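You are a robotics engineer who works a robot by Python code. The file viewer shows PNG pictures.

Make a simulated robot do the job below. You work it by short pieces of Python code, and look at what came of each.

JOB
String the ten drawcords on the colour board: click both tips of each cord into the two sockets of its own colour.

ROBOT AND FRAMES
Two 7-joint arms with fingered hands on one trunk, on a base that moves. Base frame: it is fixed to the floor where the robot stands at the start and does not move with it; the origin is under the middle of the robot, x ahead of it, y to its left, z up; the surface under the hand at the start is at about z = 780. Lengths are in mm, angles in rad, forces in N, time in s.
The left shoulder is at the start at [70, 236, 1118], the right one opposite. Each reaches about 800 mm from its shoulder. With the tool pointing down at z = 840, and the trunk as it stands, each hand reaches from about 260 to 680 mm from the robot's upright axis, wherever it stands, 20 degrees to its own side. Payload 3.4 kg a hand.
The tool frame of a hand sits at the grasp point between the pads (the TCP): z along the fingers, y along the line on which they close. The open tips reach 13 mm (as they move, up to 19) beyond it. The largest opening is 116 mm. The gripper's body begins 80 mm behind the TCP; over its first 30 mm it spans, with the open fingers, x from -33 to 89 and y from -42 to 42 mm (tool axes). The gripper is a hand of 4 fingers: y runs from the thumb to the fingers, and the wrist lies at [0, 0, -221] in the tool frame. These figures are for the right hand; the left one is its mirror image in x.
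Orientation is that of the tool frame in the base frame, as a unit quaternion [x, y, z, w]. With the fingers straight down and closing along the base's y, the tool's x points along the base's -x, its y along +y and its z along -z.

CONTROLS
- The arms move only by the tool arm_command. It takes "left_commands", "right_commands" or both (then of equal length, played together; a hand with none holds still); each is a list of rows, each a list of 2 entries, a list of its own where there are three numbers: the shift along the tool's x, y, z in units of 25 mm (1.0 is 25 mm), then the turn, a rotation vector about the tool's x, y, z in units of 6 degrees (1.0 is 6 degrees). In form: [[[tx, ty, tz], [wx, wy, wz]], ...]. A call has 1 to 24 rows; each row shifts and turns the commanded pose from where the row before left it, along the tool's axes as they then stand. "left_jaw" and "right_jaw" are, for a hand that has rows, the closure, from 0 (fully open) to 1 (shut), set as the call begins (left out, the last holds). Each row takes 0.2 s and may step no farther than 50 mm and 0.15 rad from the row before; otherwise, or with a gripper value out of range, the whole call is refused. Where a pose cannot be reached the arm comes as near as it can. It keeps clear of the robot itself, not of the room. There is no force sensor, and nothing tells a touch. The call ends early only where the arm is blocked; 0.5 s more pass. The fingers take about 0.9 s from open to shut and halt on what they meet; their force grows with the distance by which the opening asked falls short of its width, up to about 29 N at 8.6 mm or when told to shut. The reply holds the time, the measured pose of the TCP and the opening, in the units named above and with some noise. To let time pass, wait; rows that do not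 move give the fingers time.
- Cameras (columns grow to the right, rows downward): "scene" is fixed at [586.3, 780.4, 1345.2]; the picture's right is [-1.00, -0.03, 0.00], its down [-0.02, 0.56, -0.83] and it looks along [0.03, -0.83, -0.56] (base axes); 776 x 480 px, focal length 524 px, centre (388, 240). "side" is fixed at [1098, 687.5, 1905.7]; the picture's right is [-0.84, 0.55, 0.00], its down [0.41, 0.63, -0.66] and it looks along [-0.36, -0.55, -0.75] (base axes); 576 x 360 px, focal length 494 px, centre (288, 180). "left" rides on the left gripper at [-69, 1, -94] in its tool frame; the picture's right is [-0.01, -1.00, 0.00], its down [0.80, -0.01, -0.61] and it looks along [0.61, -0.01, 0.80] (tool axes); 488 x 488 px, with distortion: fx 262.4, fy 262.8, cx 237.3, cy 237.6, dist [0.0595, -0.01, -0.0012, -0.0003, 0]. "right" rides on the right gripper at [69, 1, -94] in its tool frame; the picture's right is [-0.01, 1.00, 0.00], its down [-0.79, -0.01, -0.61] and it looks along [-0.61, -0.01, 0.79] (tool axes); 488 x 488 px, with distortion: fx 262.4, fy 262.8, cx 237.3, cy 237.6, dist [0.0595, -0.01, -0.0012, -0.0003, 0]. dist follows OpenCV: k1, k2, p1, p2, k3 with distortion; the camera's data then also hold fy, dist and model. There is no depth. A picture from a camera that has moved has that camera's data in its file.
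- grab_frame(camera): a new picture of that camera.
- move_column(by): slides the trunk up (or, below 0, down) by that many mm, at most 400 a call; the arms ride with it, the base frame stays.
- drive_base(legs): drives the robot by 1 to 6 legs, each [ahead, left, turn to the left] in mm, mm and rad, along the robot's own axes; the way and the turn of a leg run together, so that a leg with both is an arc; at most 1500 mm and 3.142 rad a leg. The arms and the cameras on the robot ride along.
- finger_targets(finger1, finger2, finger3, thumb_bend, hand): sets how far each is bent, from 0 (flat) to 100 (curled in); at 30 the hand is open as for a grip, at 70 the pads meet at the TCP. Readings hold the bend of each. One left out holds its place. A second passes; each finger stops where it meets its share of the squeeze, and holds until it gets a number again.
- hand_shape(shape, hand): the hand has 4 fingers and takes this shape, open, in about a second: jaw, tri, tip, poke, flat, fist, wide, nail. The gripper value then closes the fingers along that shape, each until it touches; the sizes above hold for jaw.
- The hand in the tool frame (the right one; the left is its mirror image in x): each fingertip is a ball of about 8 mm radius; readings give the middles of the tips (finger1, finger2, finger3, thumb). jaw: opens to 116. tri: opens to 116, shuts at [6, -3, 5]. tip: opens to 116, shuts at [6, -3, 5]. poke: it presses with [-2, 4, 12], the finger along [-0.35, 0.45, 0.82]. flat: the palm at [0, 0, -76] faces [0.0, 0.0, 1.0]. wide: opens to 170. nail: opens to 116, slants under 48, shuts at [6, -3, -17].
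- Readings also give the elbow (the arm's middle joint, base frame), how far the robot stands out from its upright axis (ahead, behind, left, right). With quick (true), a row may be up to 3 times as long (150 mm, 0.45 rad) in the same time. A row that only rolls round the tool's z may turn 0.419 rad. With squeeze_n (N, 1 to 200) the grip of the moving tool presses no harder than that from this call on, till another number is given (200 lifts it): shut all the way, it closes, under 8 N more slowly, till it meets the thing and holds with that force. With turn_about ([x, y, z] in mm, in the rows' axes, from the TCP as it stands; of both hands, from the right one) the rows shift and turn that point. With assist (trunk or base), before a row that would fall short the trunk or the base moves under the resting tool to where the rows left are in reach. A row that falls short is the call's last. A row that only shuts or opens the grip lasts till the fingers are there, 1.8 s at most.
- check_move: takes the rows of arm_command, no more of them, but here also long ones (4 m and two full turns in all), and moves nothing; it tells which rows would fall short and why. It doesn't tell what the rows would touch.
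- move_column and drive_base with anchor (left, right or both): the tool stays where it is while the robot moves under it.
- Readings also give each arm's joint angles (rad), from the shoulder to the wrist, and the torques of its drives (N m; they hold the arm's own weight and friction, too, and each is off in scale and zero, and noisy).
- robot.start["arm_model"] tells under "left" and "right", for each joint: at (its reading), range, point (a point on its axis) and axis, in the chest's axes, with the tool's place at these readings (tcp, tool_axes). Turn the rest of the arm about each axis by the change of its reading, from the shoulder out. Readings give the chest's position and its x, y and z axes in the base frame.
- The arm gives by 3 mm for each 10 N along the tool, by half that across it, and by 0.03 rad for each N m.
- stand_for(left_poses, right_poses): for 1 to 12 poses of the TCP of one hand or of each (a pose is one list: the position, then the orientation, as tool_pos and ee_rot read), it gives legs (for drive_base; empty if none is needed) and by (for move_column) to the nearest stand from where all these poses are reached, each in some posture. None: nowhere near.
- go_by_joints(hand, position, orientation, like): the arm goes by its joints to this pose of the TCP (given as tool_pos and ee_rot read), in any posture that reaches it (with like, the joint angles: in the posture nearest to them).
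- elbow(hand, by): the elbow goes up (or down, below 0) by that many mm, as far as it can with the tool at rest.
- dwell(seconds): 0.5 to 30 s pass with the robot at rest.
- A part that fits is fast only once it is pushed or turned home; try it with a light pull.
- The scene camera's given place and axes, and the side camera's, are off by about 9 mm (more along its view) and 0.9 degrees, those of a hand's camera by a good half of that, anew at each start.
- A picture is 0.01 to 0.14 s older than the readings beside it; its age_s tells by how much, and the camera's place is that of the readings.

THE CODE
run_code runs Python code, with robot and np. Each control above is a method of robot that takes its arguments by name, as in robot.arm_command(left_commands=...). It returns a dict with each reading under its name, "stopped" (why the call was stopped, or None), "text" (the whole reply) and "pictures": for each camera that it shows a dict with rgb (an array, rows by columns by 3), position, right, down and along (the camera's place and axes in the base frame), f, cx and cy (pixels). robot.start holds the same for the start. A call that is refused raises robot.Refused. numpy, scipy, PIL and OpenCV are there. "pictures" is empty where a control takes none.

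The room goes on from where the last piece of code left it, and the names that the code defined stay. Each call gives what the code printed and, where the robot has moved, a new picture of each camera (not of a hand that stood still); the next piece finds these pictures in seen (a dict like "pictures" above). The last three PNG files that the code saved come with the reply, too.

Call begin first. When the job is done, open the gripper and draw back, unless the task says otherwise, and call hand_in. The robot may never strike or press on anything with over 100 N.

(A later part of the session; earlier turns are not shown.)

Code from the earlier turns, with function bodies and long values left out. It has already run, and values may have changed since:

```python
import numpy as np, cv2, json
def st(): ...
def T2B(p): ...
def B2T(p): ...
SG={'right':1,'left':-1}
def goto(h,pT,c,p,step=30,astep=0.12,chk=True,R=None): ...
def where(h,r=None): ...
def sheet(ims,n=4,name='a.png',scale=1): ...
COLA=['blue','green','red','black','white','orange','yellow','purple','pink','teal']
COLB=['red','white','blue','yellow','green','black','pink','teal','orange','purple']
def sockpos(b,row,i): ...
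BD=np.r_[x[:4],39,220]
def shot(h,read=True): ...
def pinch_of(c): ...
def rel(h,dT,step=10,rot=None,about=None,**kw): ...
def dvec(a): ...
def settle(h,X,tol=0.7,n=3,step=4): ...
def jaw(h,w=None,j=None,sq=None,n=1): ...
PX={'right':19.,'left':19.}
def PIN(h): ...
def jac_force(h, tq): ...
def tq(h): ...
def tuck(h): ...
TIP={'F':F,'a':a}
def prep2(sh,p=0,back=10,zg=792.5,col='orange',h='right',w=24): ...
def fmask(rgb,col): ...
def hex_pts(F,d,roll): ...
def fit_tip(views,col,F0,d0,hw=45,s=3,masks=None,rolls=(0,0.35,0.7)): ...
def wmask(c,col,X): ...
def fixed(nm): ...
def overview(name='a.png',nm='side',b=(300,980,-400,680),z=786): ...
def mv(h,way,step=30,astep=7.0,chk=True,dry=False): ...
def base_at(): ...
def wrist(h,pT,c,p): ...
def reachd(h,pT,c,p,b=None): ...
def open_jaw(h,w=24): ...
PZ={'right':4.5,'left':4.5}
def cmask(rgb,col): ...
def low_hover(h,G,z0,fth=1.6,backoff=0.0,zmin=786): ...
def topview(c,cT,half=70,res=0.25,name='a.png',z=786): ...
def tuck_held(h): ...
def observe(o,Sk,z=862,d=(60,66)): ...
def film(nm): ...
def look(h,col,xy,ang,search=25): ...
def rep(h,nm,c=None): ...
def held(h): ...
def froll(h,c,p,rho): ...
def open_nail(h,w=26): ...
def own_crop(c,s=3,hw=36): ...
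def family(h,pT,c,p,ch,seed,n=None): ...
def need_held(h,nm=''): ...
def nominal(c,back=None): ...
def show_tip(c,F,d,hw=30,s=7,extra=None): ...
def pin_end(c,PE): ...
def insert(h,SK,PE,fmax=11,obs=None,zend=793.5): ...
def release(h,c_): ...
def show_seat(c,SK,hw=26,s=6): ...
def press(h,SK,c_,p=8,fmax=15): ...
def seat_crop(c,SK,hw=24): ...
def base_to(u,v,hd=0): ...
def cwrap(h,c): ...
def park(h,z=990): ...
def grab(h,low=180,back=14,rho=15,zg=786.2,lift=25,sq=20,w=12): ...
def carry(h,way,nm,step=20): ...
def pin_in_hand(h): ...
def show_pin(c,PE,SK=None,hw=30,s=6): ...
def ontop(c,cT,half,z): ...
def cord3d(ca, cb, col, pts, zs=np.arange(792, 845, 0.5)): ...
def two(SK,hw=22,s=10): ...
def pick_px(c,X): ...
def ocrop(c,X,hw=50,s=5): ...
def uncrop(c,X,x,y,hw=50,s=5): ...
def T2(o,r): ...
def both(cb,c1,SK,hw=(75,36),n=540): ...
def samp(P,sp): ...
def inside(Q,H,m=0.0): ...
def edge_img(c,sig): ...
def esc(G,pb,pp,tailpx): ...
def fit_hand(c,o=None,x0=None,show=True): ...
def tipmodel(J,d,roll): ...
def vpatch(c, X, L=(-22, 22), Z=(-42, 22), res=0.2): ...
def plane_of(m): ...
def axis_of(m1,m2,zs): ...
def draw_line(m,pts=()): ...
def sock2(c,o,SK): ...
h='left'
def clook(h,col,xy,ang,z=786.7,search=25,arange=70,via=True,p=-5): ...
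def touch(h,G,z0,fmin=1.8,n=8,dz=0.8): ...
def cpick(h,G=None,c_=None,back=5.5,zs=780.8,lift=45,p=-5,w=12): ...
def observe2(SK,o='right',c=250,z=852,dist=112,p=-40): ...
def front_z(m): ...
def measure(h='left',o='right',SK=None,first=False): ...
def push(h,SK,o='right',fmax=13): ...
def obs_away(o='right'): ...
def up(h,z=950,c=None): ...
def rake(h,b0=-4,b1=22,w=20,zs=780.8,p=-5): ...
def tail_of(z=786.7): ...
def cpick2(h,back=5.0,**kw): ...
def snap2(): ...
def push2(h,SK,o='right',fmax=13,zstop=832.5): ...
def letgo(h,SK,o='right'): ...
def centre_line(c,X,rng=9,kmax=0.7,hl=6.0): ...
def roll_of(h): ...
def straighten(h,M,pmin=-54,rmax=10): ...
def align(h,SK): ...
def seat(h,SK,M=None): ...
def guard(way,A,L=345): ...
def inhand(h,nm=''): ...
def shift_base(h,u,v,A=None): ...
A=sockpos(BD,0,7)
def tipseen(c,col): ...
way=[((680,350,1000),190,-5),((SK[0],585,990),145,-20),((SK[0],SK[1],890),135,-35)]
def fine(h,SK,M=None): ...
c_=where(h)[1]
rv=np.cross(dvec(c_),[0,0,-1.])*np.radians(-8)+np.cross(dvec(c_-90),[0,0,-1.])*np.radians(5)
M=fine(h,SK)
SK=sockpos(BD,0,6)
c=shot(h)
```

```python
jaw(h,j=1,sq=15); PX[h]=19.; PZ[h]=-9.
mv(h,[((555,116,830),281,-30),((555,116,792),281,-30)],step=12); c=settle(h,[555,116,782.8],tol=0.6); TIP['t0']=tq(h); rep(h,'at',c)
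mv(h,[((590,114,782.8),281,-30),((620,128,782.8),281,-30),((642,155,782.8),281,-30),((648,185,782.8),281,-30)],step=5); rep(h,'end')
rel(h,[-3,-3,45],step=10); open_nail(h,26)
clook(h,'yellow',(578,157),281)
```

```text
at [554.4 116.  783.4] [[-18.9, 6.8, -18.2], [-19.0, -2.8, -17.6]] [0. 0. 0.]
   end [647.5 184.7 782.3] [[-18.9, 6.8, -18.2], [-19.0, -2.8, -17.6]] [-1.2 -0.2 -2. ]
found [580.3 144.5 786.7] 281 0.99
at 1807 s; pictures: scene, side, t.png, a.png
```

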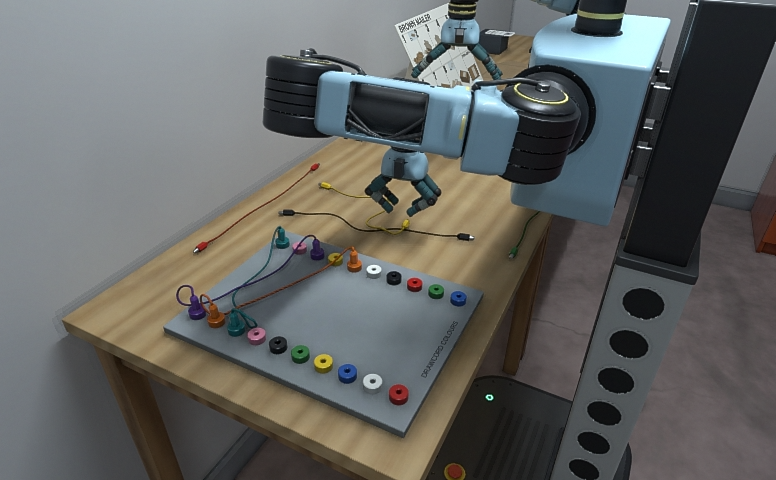

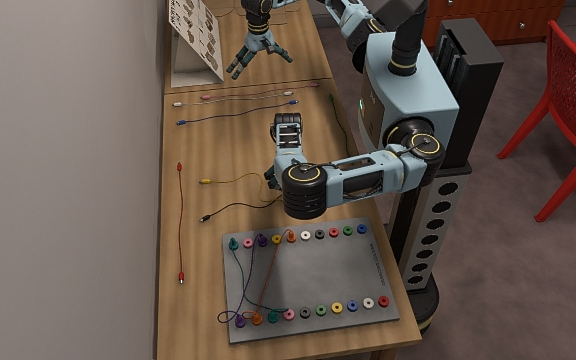

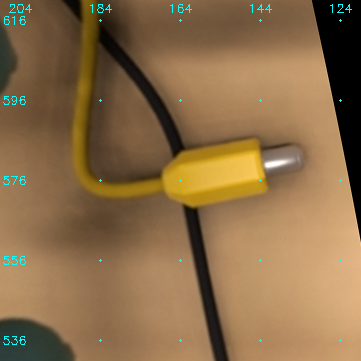

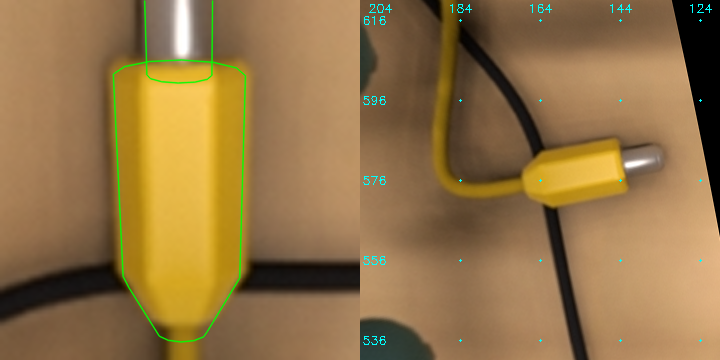

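```python
def measure(h='left',o='right',SK=None,first=False):
    c=shot(h); q=shot(o,read=False); t,R=c['tool']
    if first: X=pin_end(c,np.array([23.*SG[h],(c['tips'][0,1]+c['tips'][3,1])/2,-9.]))-[0,0,17.5]; its=(10,4,3)
    else: X=pin_end(c,TIP['Mid']); its=(5,3)
    for rng in its:
        m1=centre_line(c,X,rng); m2=centre_line(q,X,rng+1)
        zf=front_z(m1) if first else X[2]-9.5; zf=np.clip(zf,X[2]-14,X[2]-6)
        Jw,Mw,Ew=axis_of(m1,m2,[zf+25,zf+9.5,zf-10]); X=Mw
    d=(Ew-Jw)/np.linalg.norm(Ew-Jw); Jw=Mw-15.5*d; Ew=Mw+19.5*d
    TIP['Mid']=R.T@(T2B(Mw)-t); TIP['Et']=R.T@(T2B(Ew)-t); TIP['Jt']=R.T@(T2B(Jw)-t)
    out=dict(J=Jw,E=Ew,d=d,s=(m1['s'],m2['s']),c=c,q=q); Ps=[None,None]; txt=''
    if SK is not None:
        out['S'],Ps=sock2(c,q,SK); txt=' off %s sockdev %s'%((Ew-out['S']).round(1),[(P-SK)[:2].round(1).tolist() for P in Ps])
    out['ims']=[draw_line(m,[P] if P is not None else []) for m,P in zip((m1,m2),Ps)]
    print('  lean',np.degrees(d[:2]).round(1),'Jt',TIP['Jt'].round(1),'s %.2f %.2f w %.1f %.1f'%(m1['s'],m2['s'],m1['w'],m2['w']),'Ez %.1f'%Ew[2]+txt); return out
cpick2(h,back=4.3,zs=782.3,lift=45)
mv(h,[((585,185,870),270,-5),((610,260,900),190,-15),((SK[0],SK[1],890),135,-38)],step=15); inhand(h); observe2(SK); M=align(h,SK)
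```

```text
tail at 24.0 cord w 5.2 lat 0.0
   at [574.5 173.5 782.9] [[-19.1, 14.0, -16.9], [-18.8, -13.4, -17.1]] [-0.1 -0.1 -0. ]
   shut [574.4 173.4 782.9] [[-18.1, 7.0, -16.4], [-19.3, -6.0, -16.5]] [-0.   0.   0.1]
   up [574.7 172.  829.4] [[-19.3, 7.1, -16.2], [-19.3, -6.0, -16.5]] [-0.3  0.2  0.5]
  seen 1.0
  in hand  1.0 [ 6.7 -5.1]
  lean [-11.6   8.7] Jt [-22.8   1.6 -12.2] s 0.72 0.65 w 6.2 5.8 Ez 854.5
  lean [-5.   2.7] Jt [-21.8   1.2 -10.7] s 0.71 0.65 w 6.6 5.8 Ez 827.7
  lean [-1.7  1.8] Jt [-21.7   1.7 -10.6] s 0.73 0.70 w 7.0 5.8 Ez 812.7 off [-1.   1.3  7.2] sockdev [[-3.5, 2.8], [1.4, 0.6]]
  lean [-3.   3.1] Jt [-21.9   1.9 -10.8] s 0.74 0.70 w 7.0 5.8 Ez 813.8 off [-1.1 -1.8  8.2] sockdev [[-0.1, 1.5], [1.3, 0.8]]
  lean [-1.7  1.8] Jt [-21.9   2.1 -11. ] s 0.73 0.69 w 7.4 5.8 Ez 813.7 off [ 0.9 -0.6  8.1] sockdev [[-0.7, 2.0], [1.3, 0.2]]
  pose (array([633.8, 335.2, 851.2]), np.float64(135.1), np.float64(-53.8)) roll 3.3
at 1841 s; pictures: scene, right, left, side, p.png, a.png
```

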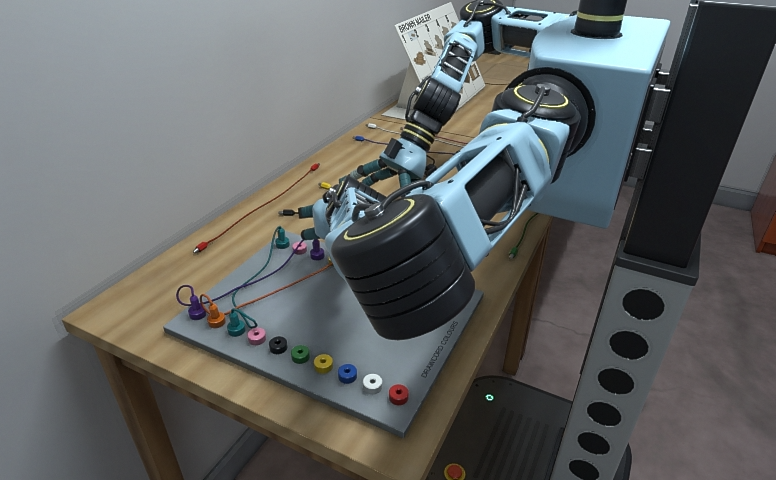

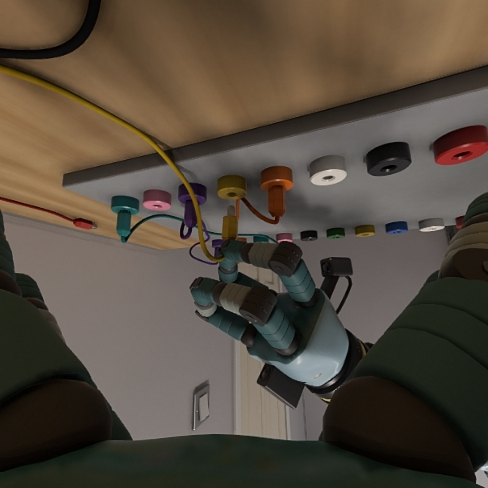

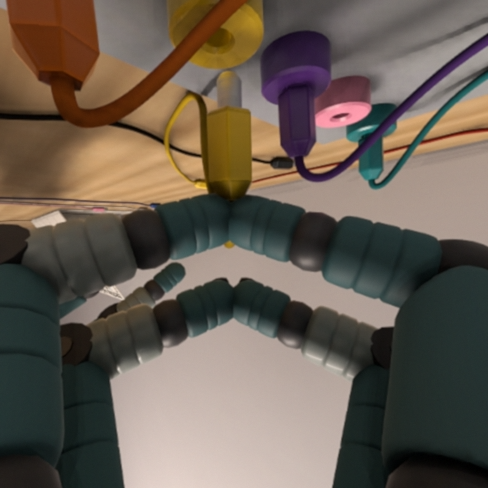

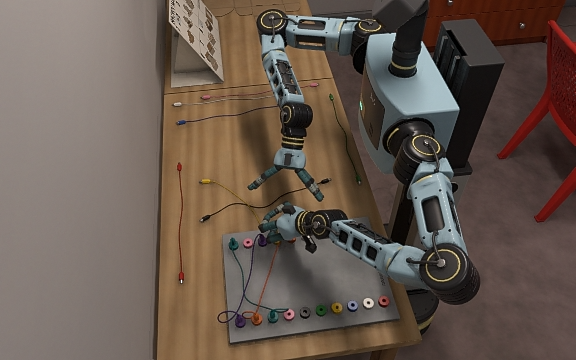

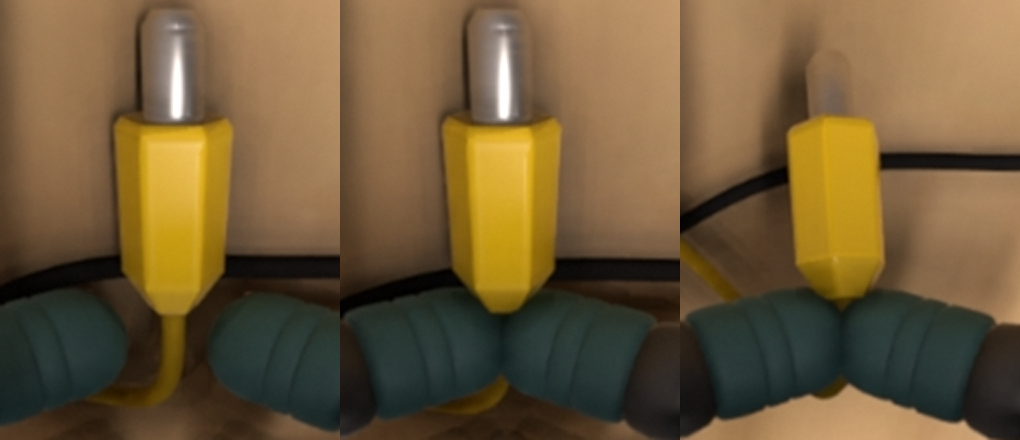

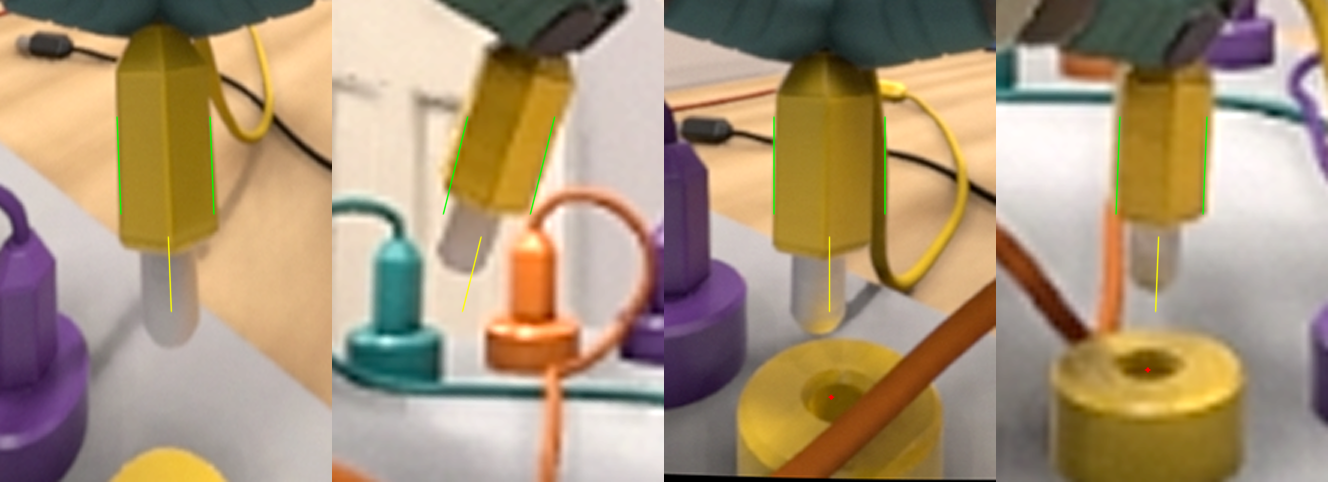

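```python
def nudge(h,l1,l2):
    M=TIP['M']; A=[]
    for cam in (M['c'],M['q']):
        n=(M['J']-B2T(cam['position']))[:2]; A.append(np.array([n[1],-n[0]])/np.hypot(*n))
    d=np.linalg.solve(A,[l1,l2]); print('nudge',d.round(1)); rel(h,[d[0],d[1],0],step=3)
def vshow(h,SK,name='a.png'):
    c=shot(h); q=shot('right',read=False); ims=[]
    for cam in (c,q):
        im,l,z,e,n,o_=vpatch(cam,np.array([SK[0],SK[1],830.])); im=im.astype(np.float32); im=(np.clip(im/max(110,np.percentile(im,99)),0,1)**0.85*255).astype(np.uint8); im=cv2.resize(im,None,fx=1.5,fy=1.5,interpolation=cv2.INTER_CUBIC)
        for x in range(15,330,30): im[::6,x]=(0,255,0)
        ims.append(im)
    sheet(ims,2,name)
nudge(h,2.6,-0.8); rel(h,[0,0,-3],step=2); vshow(h,SK)
```

```text
nudge [-1.7 -2. ]
at 1843 s; pictures: scene, left, side, a.png
```

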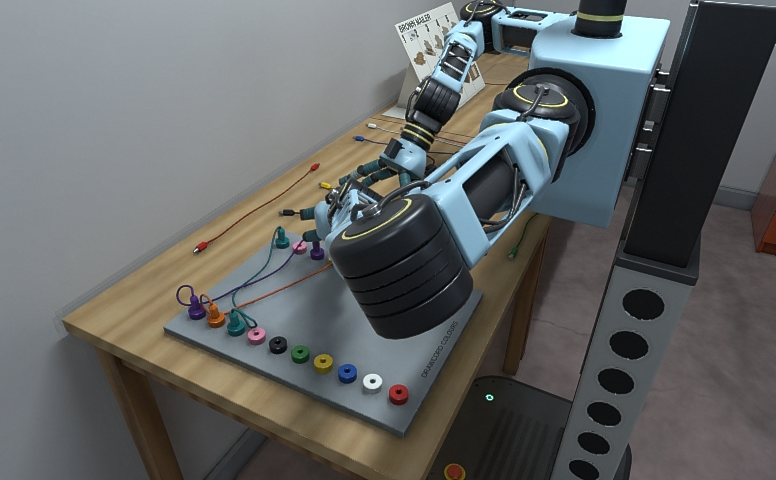

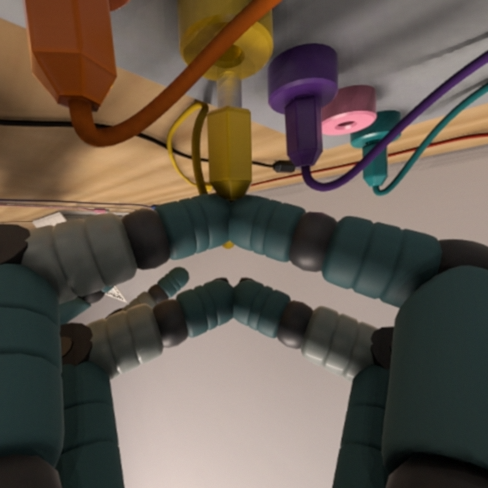

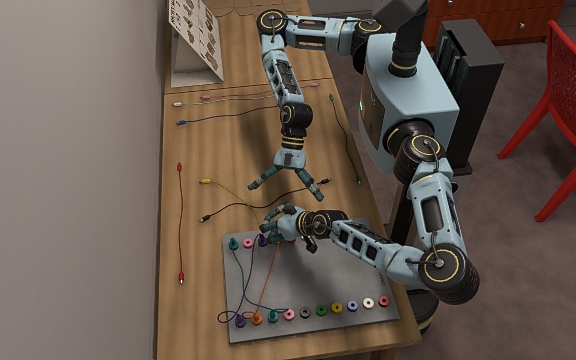

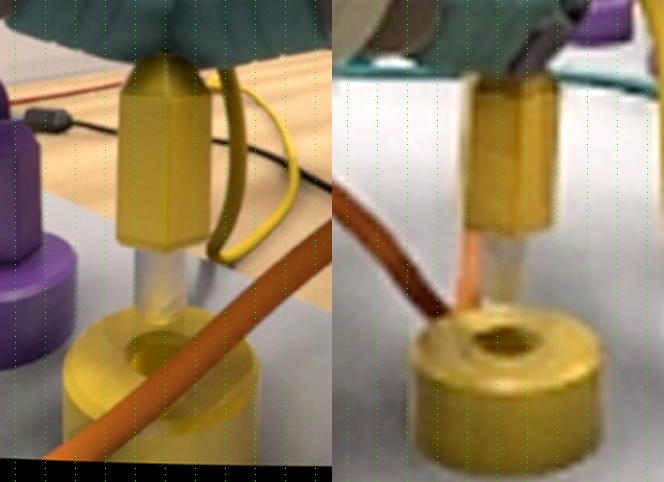

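```python
print(seat(h,SK)); obs_away(); up(h,960,170); overview('a.png',b=(400,980,-150,680))
```

```text
enter [(807.2, 0.3), (805.1, 1.1), (803.8, 0.4), (804.0, 0.3), (802.6, 1.9)]
  push [(837.1, 3.4), (836.2, 6.6), (834.3, 7.3), (832.8, 5.1), (831.6, 6.6), (830.6, 8.5), (830.6, 7.7), (830.0, 16.1)] lat [2.7 1.6]
  pull [(832.4, -7.1)]
True
CHECK: left hand would fall short: row 1, 2, 3, 4, 5, 6, 7, 8, 9 (row 1: joint 4 at its end (1 is at the shoulder); short by 7.0 mm and 0.087 rad; another posture of the arm reaches the last pose; with assist the robot looks for a place from which the rows are in reach)
left fingertips at the last pose, as now bent (base frame): [[699.0, 20.0, 969.0], [730.0, -2.0, 971.0], [751.0, 27.0, 971.0], [720.0, 49.0, 968.0]]
Traceback (most recent call last):
  File "code158", line 1, in <module>
    print(seat(h,SK)); obs_away(); up(h,960,170); overview('a.png',b=(400,980,-150,680))
                                   ~~^^^^^^^^^^^
  File "code142", line 3, in up
    if not goto(h,(x[0],x[1],max(z,x[2])),c or c0,-5,astep=0.1): raise RuntimeError('up')
                                                                 ^^^^^^^^^^^^^^^^^^^^^^^^
RuntimeError: up
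at 1871 s; pictures: scene, right, left, side, b.png
```

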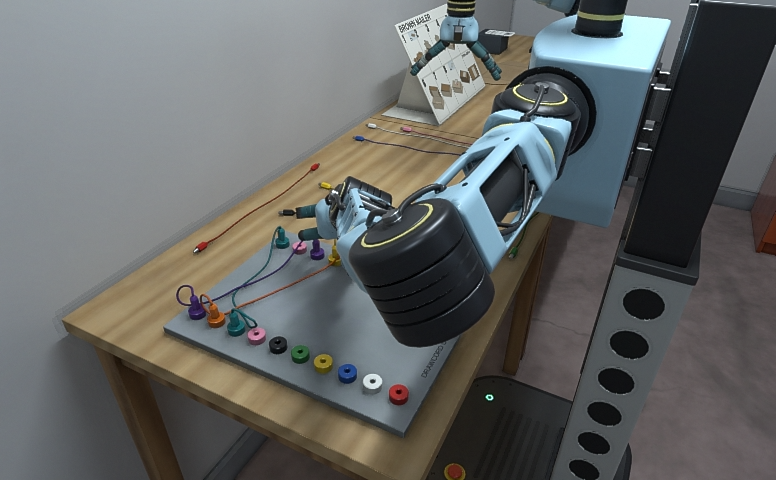

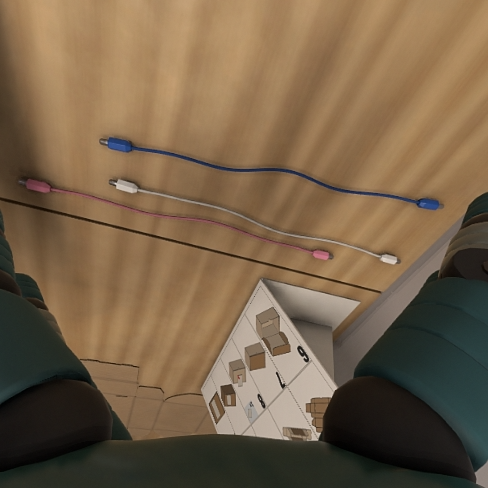

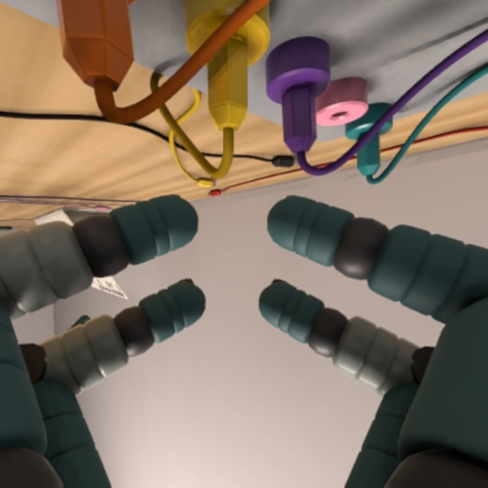

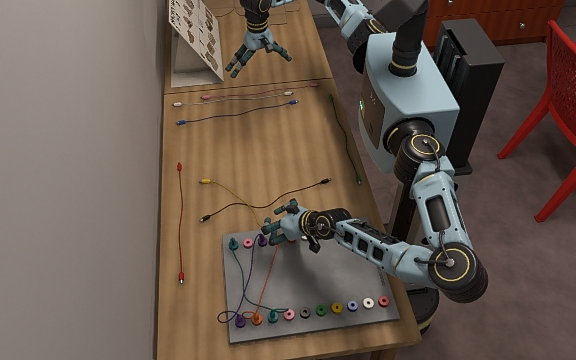

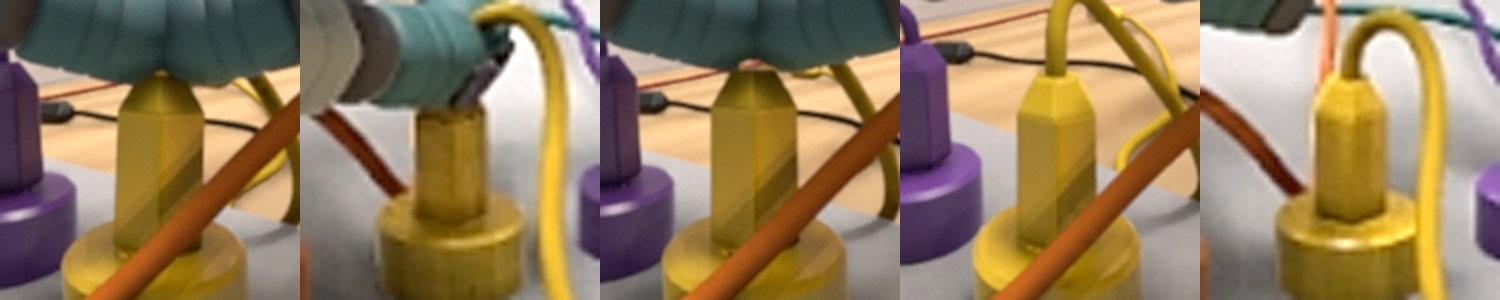

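```python
def letgo(h,SK,o='right'):
    rel(h,[0,0,TIP['f']/3.6],step=3); log=[]
    for k in range(12):
        c=shot(h); f=jac_force(h,tq(h)-TIP['t0']); log.append((round(float(pinch_of(c)[2]),1),round(float(f[2]),1)))
        if f[2]<-2.0: break
        rel(h,[0,0,0.9])
    print('  pull',log); i0=ocrop(c,SK+[0,0,14],75,2); c_=where(h)[1]
    rel(h,[0,0,min(f[2],0)/3]); jaw(h,20,sq=200); st(); rel(h,dvec(c_)*6+[0,0,16],step=5); c=shot(h)
    sheet(TIP['pim']+[i0,ocrop(c,SK+[0,0,14],75,2),ocrop(shot(o,read=False),SK+[0,0,14],30,5)],5,'b.png')
    rel(h,[0,0,25],step=12); return f[2]<-2.0
def up(h,z=930,c=None):
    x,c0,p=where(h)
    if not goto(h,(x[0]+25,x[1],max(z,x[2])),c or c0,-5,astep=0.1): raise RuntimeError('up')
print(where(h)); rel(h,[15,-6,18],step=6); print(where(h)); up(h,930,160)
print(reachd(h,(800,90,800),0,-5))
mv(h,[((720,200,930),200,-5),((790,110,900),270,-5)]); c=shot(h); topview(c,(800,130),half=70,z=786.7,res=0.3,name='a.png')
```

```text
(array([624.6, 339. , 856. ]), np.float64(135.3), np.float64(-53.9))
(array([638.8, 334.3, 874.5]), np.float64(135.3), np.float64(-53.9))
582.0592184376882
at 1881 s; pictures: scene, left, side, a.png
```

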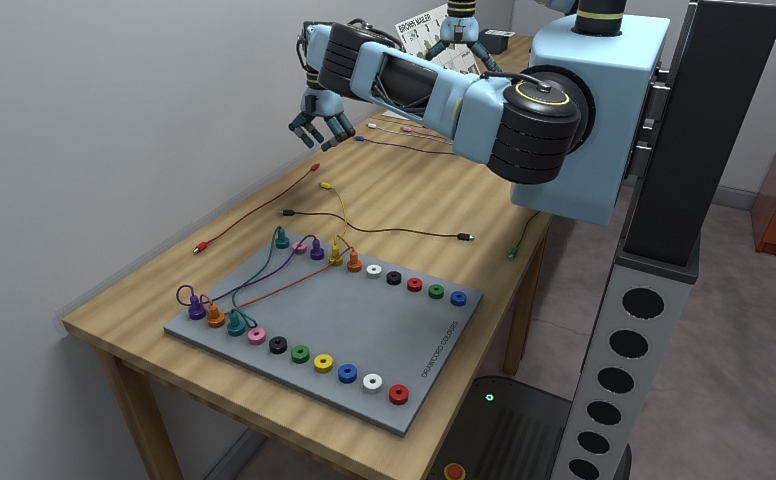

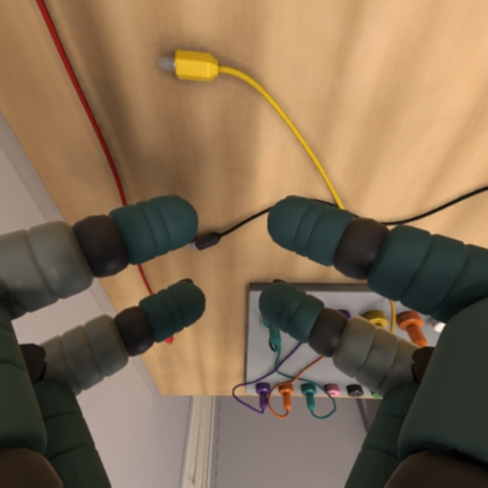

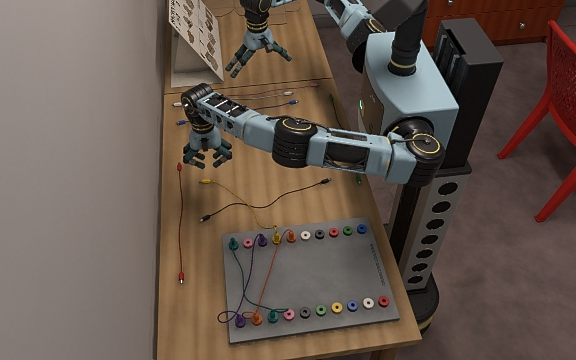

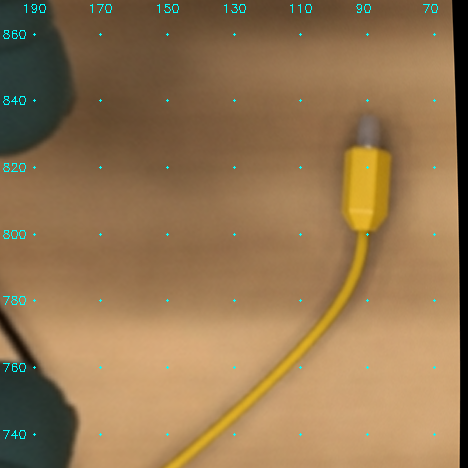

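```python
mv(h,[((770,150,930),270,-5)]); base_to(258,70,0); print(base_at()); clook(h,'yellow',(813,90),357)
```

```text
(array([262.925,  74.144]), 0.0040000000000000036)
found [824.2  92.7 786.7] 360 0.94
at 1889 s; pictures: scene, right, left, side, t.png, a.png
```

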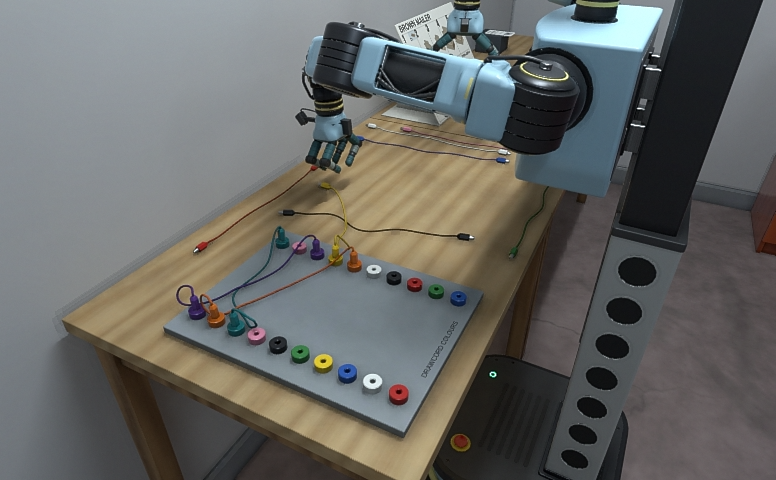

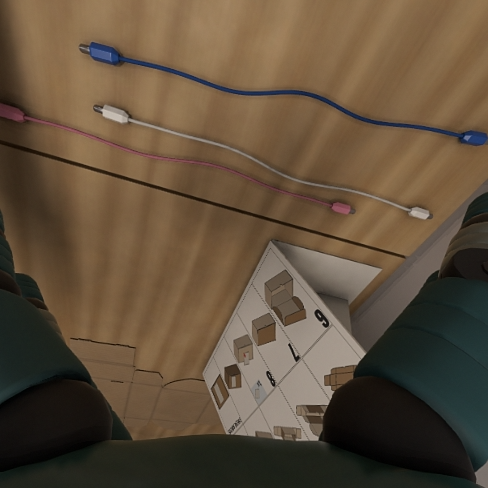

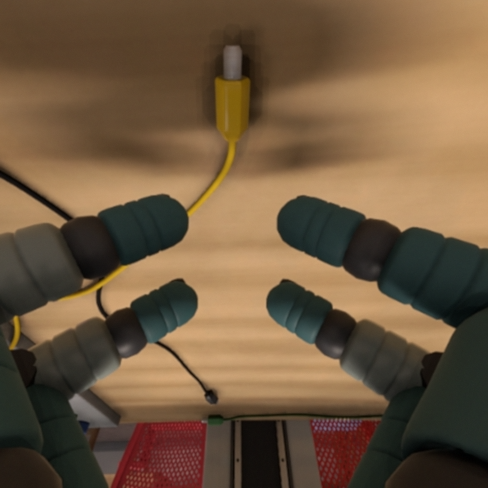

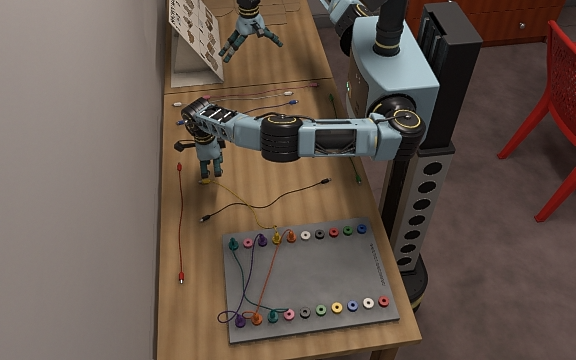

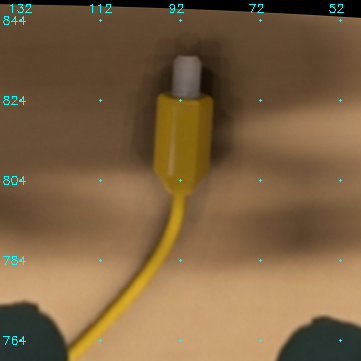

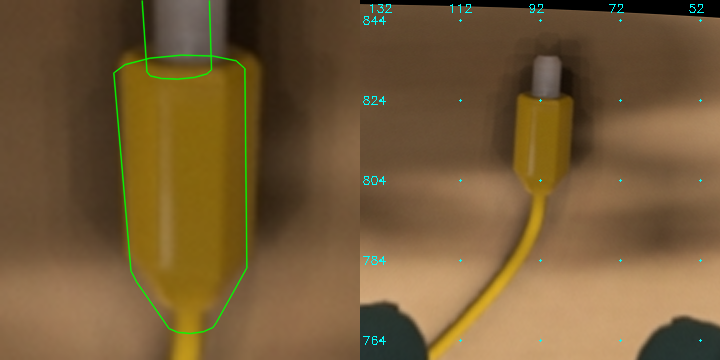

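```python
def base_for(SK):
    u=float(np.clip(SK[0]-470,-40,255)); 
    if SK[1]>450: return u,(215 if u>200 else 240)
    return u,(150 if SK[0]-470>-10 else 70)
def carry2(h,col,L=315,p_end=-40):
    A=sockpos(BD,0,COLA.index(col)); SK=sockpos(BD,1,COLB.index(col)); b,_=base_at(); tu,tv=base_for(SK); dl=np.array([tu-b[0],tv-b[1],0])
    x,c,p=where(h); c=cwrap(h,c); to=np.r_[A[:2]-x[:2],0]; to/=np.linalg.norm(to)
    Q=np.array([(A[0]+SK[0])/2,330,975.]); P=Q-dl
    for k in range(30):
        if np.linalg.norm(P-[A[0],A[1],831])<300: break
        P=P+0.1*(np.array([A[0],A[1],960])-P)
    c1=float(np.clip(c,150,250)); way=[(x+to*35+[0,0,55],c+(c1-c)*0.2,-5),(P,c1,-5)]; guard(way,A,350); mv(h,way,step=18); inhand(h)
    shift_base(h,tu,tv,A)
    S=np.array([SK[0]+0.1*(SK[0]-A[0]),585,0]); hd=np.hypot(*(S-A)[:2]); S[2]=831+np.sqrt(max(L**2-hd**2,90**2)); x=where(h)[0]
    way=[(((x[0]+S[0])/2+15,(x[1]+S[1])/2,max(S[2],975)),(c1+145)/2,-10),(S,145,-20),((SK[0],SK[1],890),135,p_end)]; guard(way,A); mv(h,way,step=20); inhand(h)
    observe2(SK); return SK
cpick2(h,back=5.5,lift=40); SK=carry2(h,'yellow'); M=align(h,SK)
```

```text
tail at 22.75 cord w 5.0 lat 0.7
   at [796.2  94.1 782.3] [[-18.6, 14.1, -17.4], [-19.2, -14.0, -16.9]] [-0.  -0.   0.2]
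   shut [796.2  94.  782.5] [[-19.9, 7.2, -16.9], [-19.1, -5.5, -17.0]] [-0.1 -0.2  0.7]
   up [796.3  93.2 821.5] [[-19.0, 6.5, -15.2], [-19.3, -4.5, -15.7]] [-0.  -0.1 -0. ]
  seen 0.93
  in hand  1.0 [ 6.5 -5. ]
  in hand  0.96 [ 6.5 -3.7]
  lean [8.  5.3] Jt [-20.8   2.   -5.7] s 0.74 0.69 w 6.4 5.8 Ez 850.7
  lean [3.5 1.1] Jt [-20.7   2.2  -5. ] s 0.73 0.69 w 6.2 5.8 Ez 828.2
  lean [7.9 7.3] Jt [-20.4   4.2  -4. ] s 0.68 0.60 w 7.6 5.8 Ez 812.2 off [0.6 2.4 6.7] sockdev [[-2.0, 0.4], [1.5, 1.1]]
  lean [6.8 7. ] Jt [-20.6   3.9  -4.3] s 0.67 0.63 w 7.4 5.8 Ez 813.4 off [ 0.2 -0.5  7.9] sockdev [[-1.2, 0.6], [1.5, 1.0]]
  pose (array([504.1, 553.9, 852. ]), np.float64(135.2), np.float64(-38.2)) roll -9.5
at 1930 s; pictures: scene, right, left, side, p.png, a.png
```

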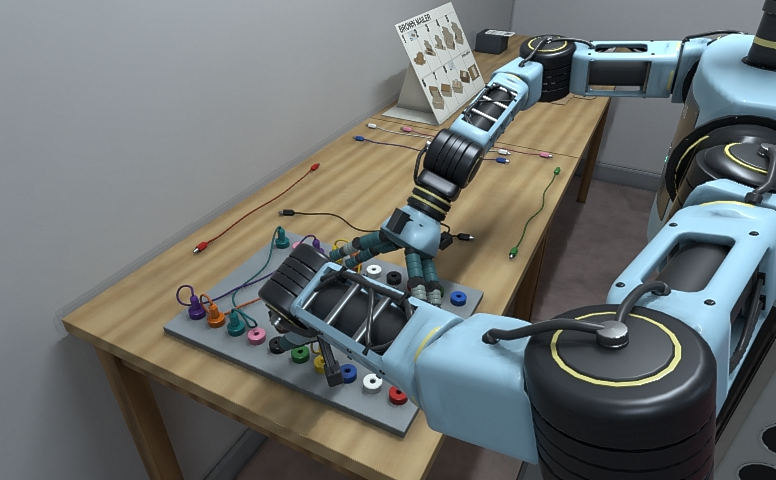

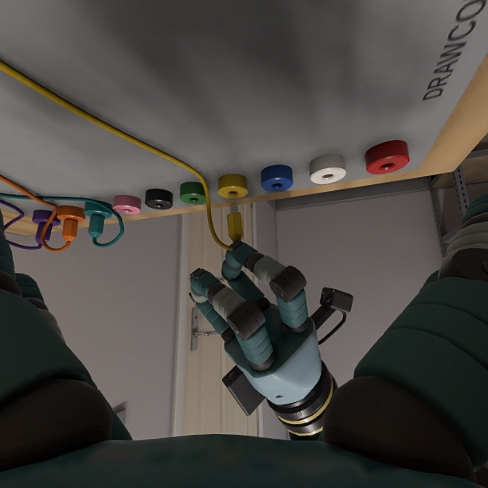

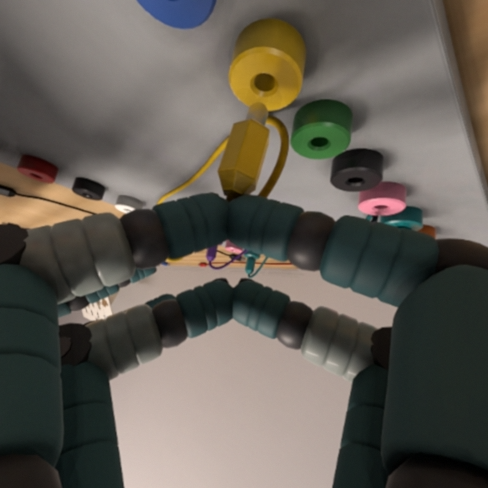

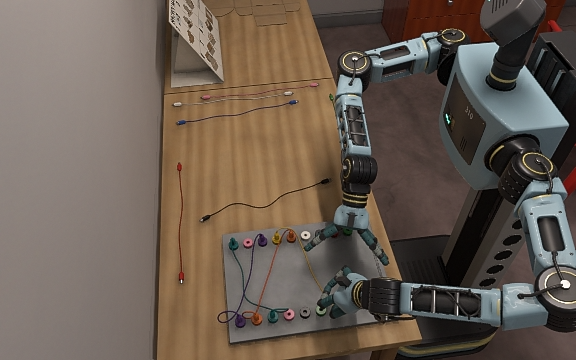

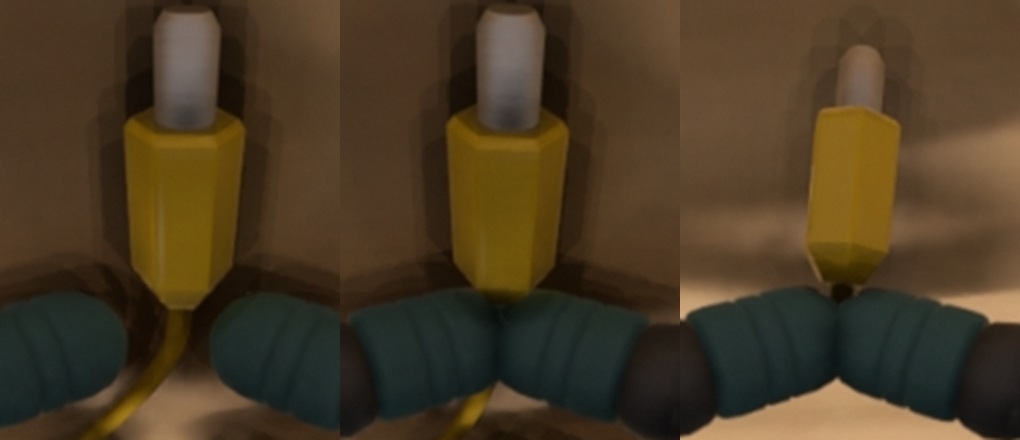

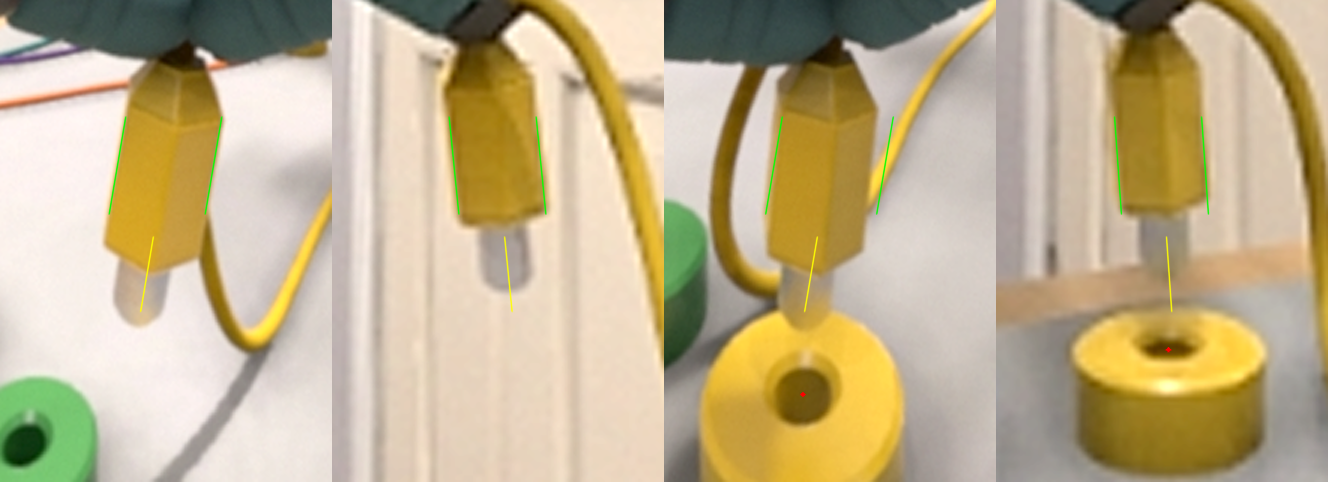

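```python
print(seat(h,SK)); obs_away(); up(h,940,160)
base_to(50,60,0); print(base_at()); clook(h,'black',(457,138),195)
```

```text
enter [(807.3, -0.4), (804.7, -0.8), (804.2, -0.3), (802.6, 2.5)]
  push [(839.7, 3.5), (839.8, 6.5), (840.5, 9.5), (839.6, 11.2), (838.5, 14.7)] lat [-3.2  3. ]
Traceback (most recent call last):
  File "code162", line 1, in <module>
    print(seat(h,SK)); obs_away(); up(h,940,160)
          ~~~~^^^^^^
  File "code149", line 42, in seat
    push2(h,SK); return letgo(h,SK)
    ~~~~~^^^^^^
  File "code148", line 11, in push2
    if not ok: rel(h,[0,0,max(f[2]-1,0)/2.3],step=3); sheet(TIP['pim'],2,'b.png'); raise RuntimeError('push not as expected')
                                                                                   ^^^^^^^^^^^^^^^^^^^^^^^^^^^^^^^^^^^^^^^^^^
RuntimeError: push not as expected
at 1944 s; pictures: scene, left, side, b.png
```

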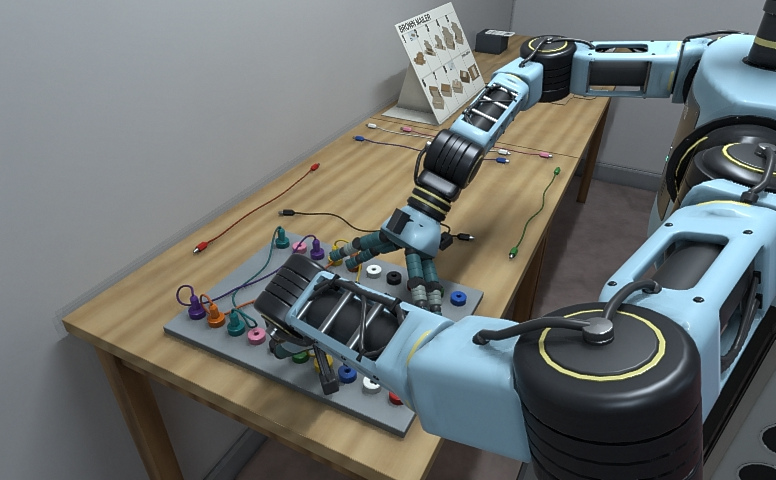

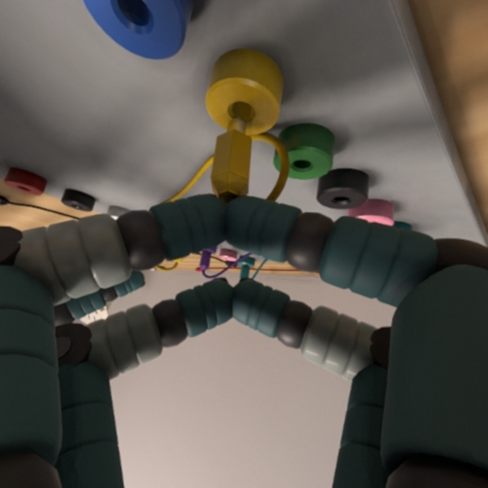

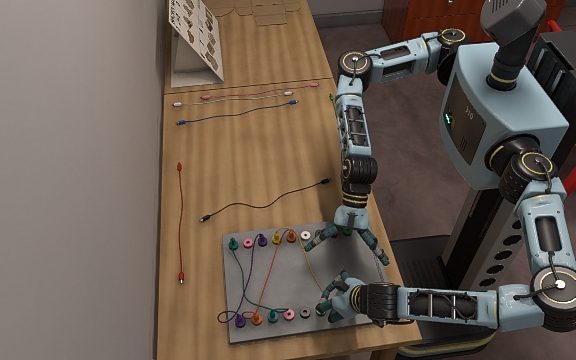

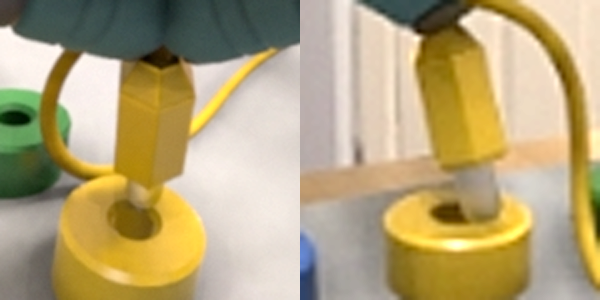

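```python
rel(h,[0,0,11],step=3); st(); M=measure(h,first=True); M=measure(h,SK=SK); sheet(M['ims'],2,'a.png'); print(where(h),roll_of(h))
```

```text
lean [ 7.1 -3.7] Jt [-20.4   2.2  -3.1] s 0.69 0.62 w 6.4 6.0 Ez 811.3
  lean [ 7.7 -5.3] Jt [-20.8   2.   -3.3] s 0.69 0.59 w 6.4 6.0 Ez 811.4 off [ 5.4 -3.5  5.9] sockdev [[-0.9, 0.2], [1.5, 0.7]]
(array([507.5, 557.8, 851.6]), np.float64(135.2), np.float64(-38.1)) -9.532923840173375
at 1946 s; pictures: scene, left, side, a.png
```

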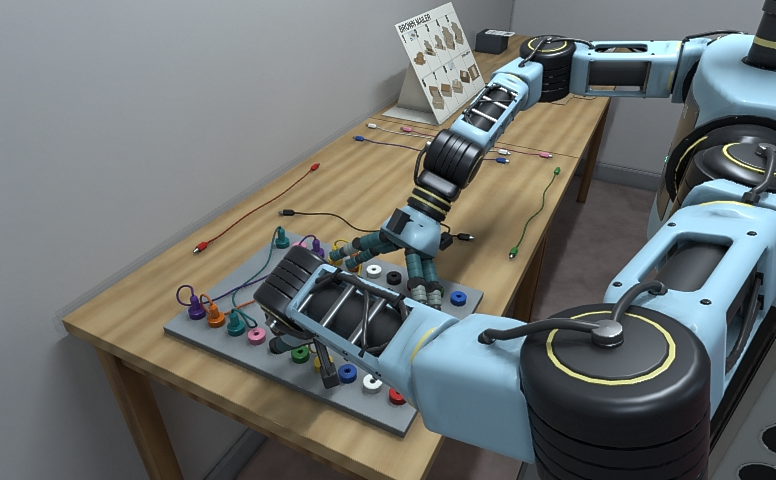

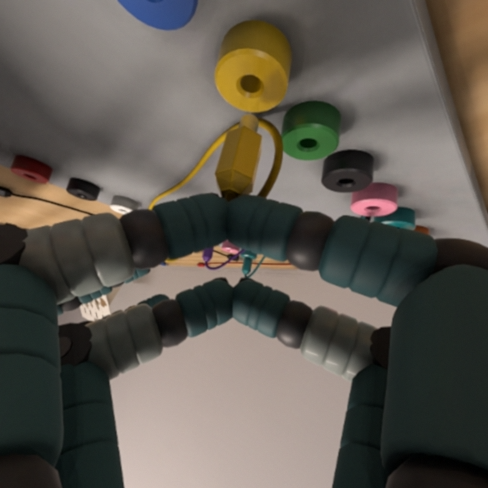

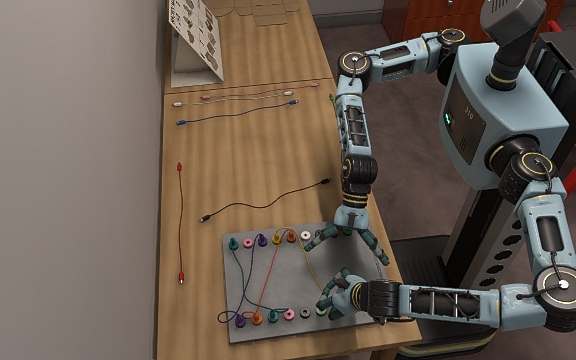

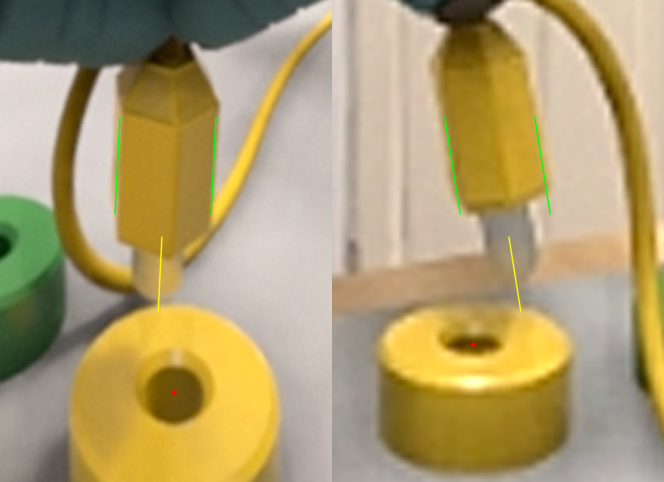

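```python
def turn(h,dp,dr,dz=0):
    c_=where(h)[1]; rv=np.cross(dvec(c_),[0,0,-1.])*np.radians(-dp)+np.cross(dvec(c_-90),[0,0,-1.])*np.radians(-dr)
    rel(h,[0,0,dz],rot=rv,about=TIP['Jt'])
turn(h,11,0,1.5); M=fine(h,SK); sheet(M['ims'],2,'a.png')
```

```text
lean [ 8.1 14.8] Jt [-19.8   5.1  -1.5] s 0.65 0.62 w 7.2 5.8 Ez 813.9 off [4.4 5.4 8.3] sockdev [[-0.5, -0.1], [1.4, 0.6]]
  lean [4.9 1.9] Jt [-21.3   1.8  -3.6] s 0.70 0.58 w 6.4 5.8 Ez 811.8 off [ 0.2 -4.1  6.3] sockdev [[-0.6, 1.3], [1.6, 0.9]]
  lean [5.5 2. ] Jt [-21.5   1.7  -3.7] s 0.70 0.56 w 6.4 5.8 Ez 812.0 off [-0.3  1.1  6.4] sockdev [[-0.8, 1.0], [1.5, 0.6]]
  lean [4.2 4.8] Jt [-20.1   2.4  -2.9] s 0.70 0.55 w 6.4 5.8 Ez 811.8 off [-0.6 -0.2  6.2] sockdev [[-1.4, 1.1], [1.4, 0.6]]
  pose (array([504. , 555.2, 852.1]), np.float64(136.9), np.float64(-27.1)) roll -9.1
at 1952 s; pictures: scene, left, side, a.png
```

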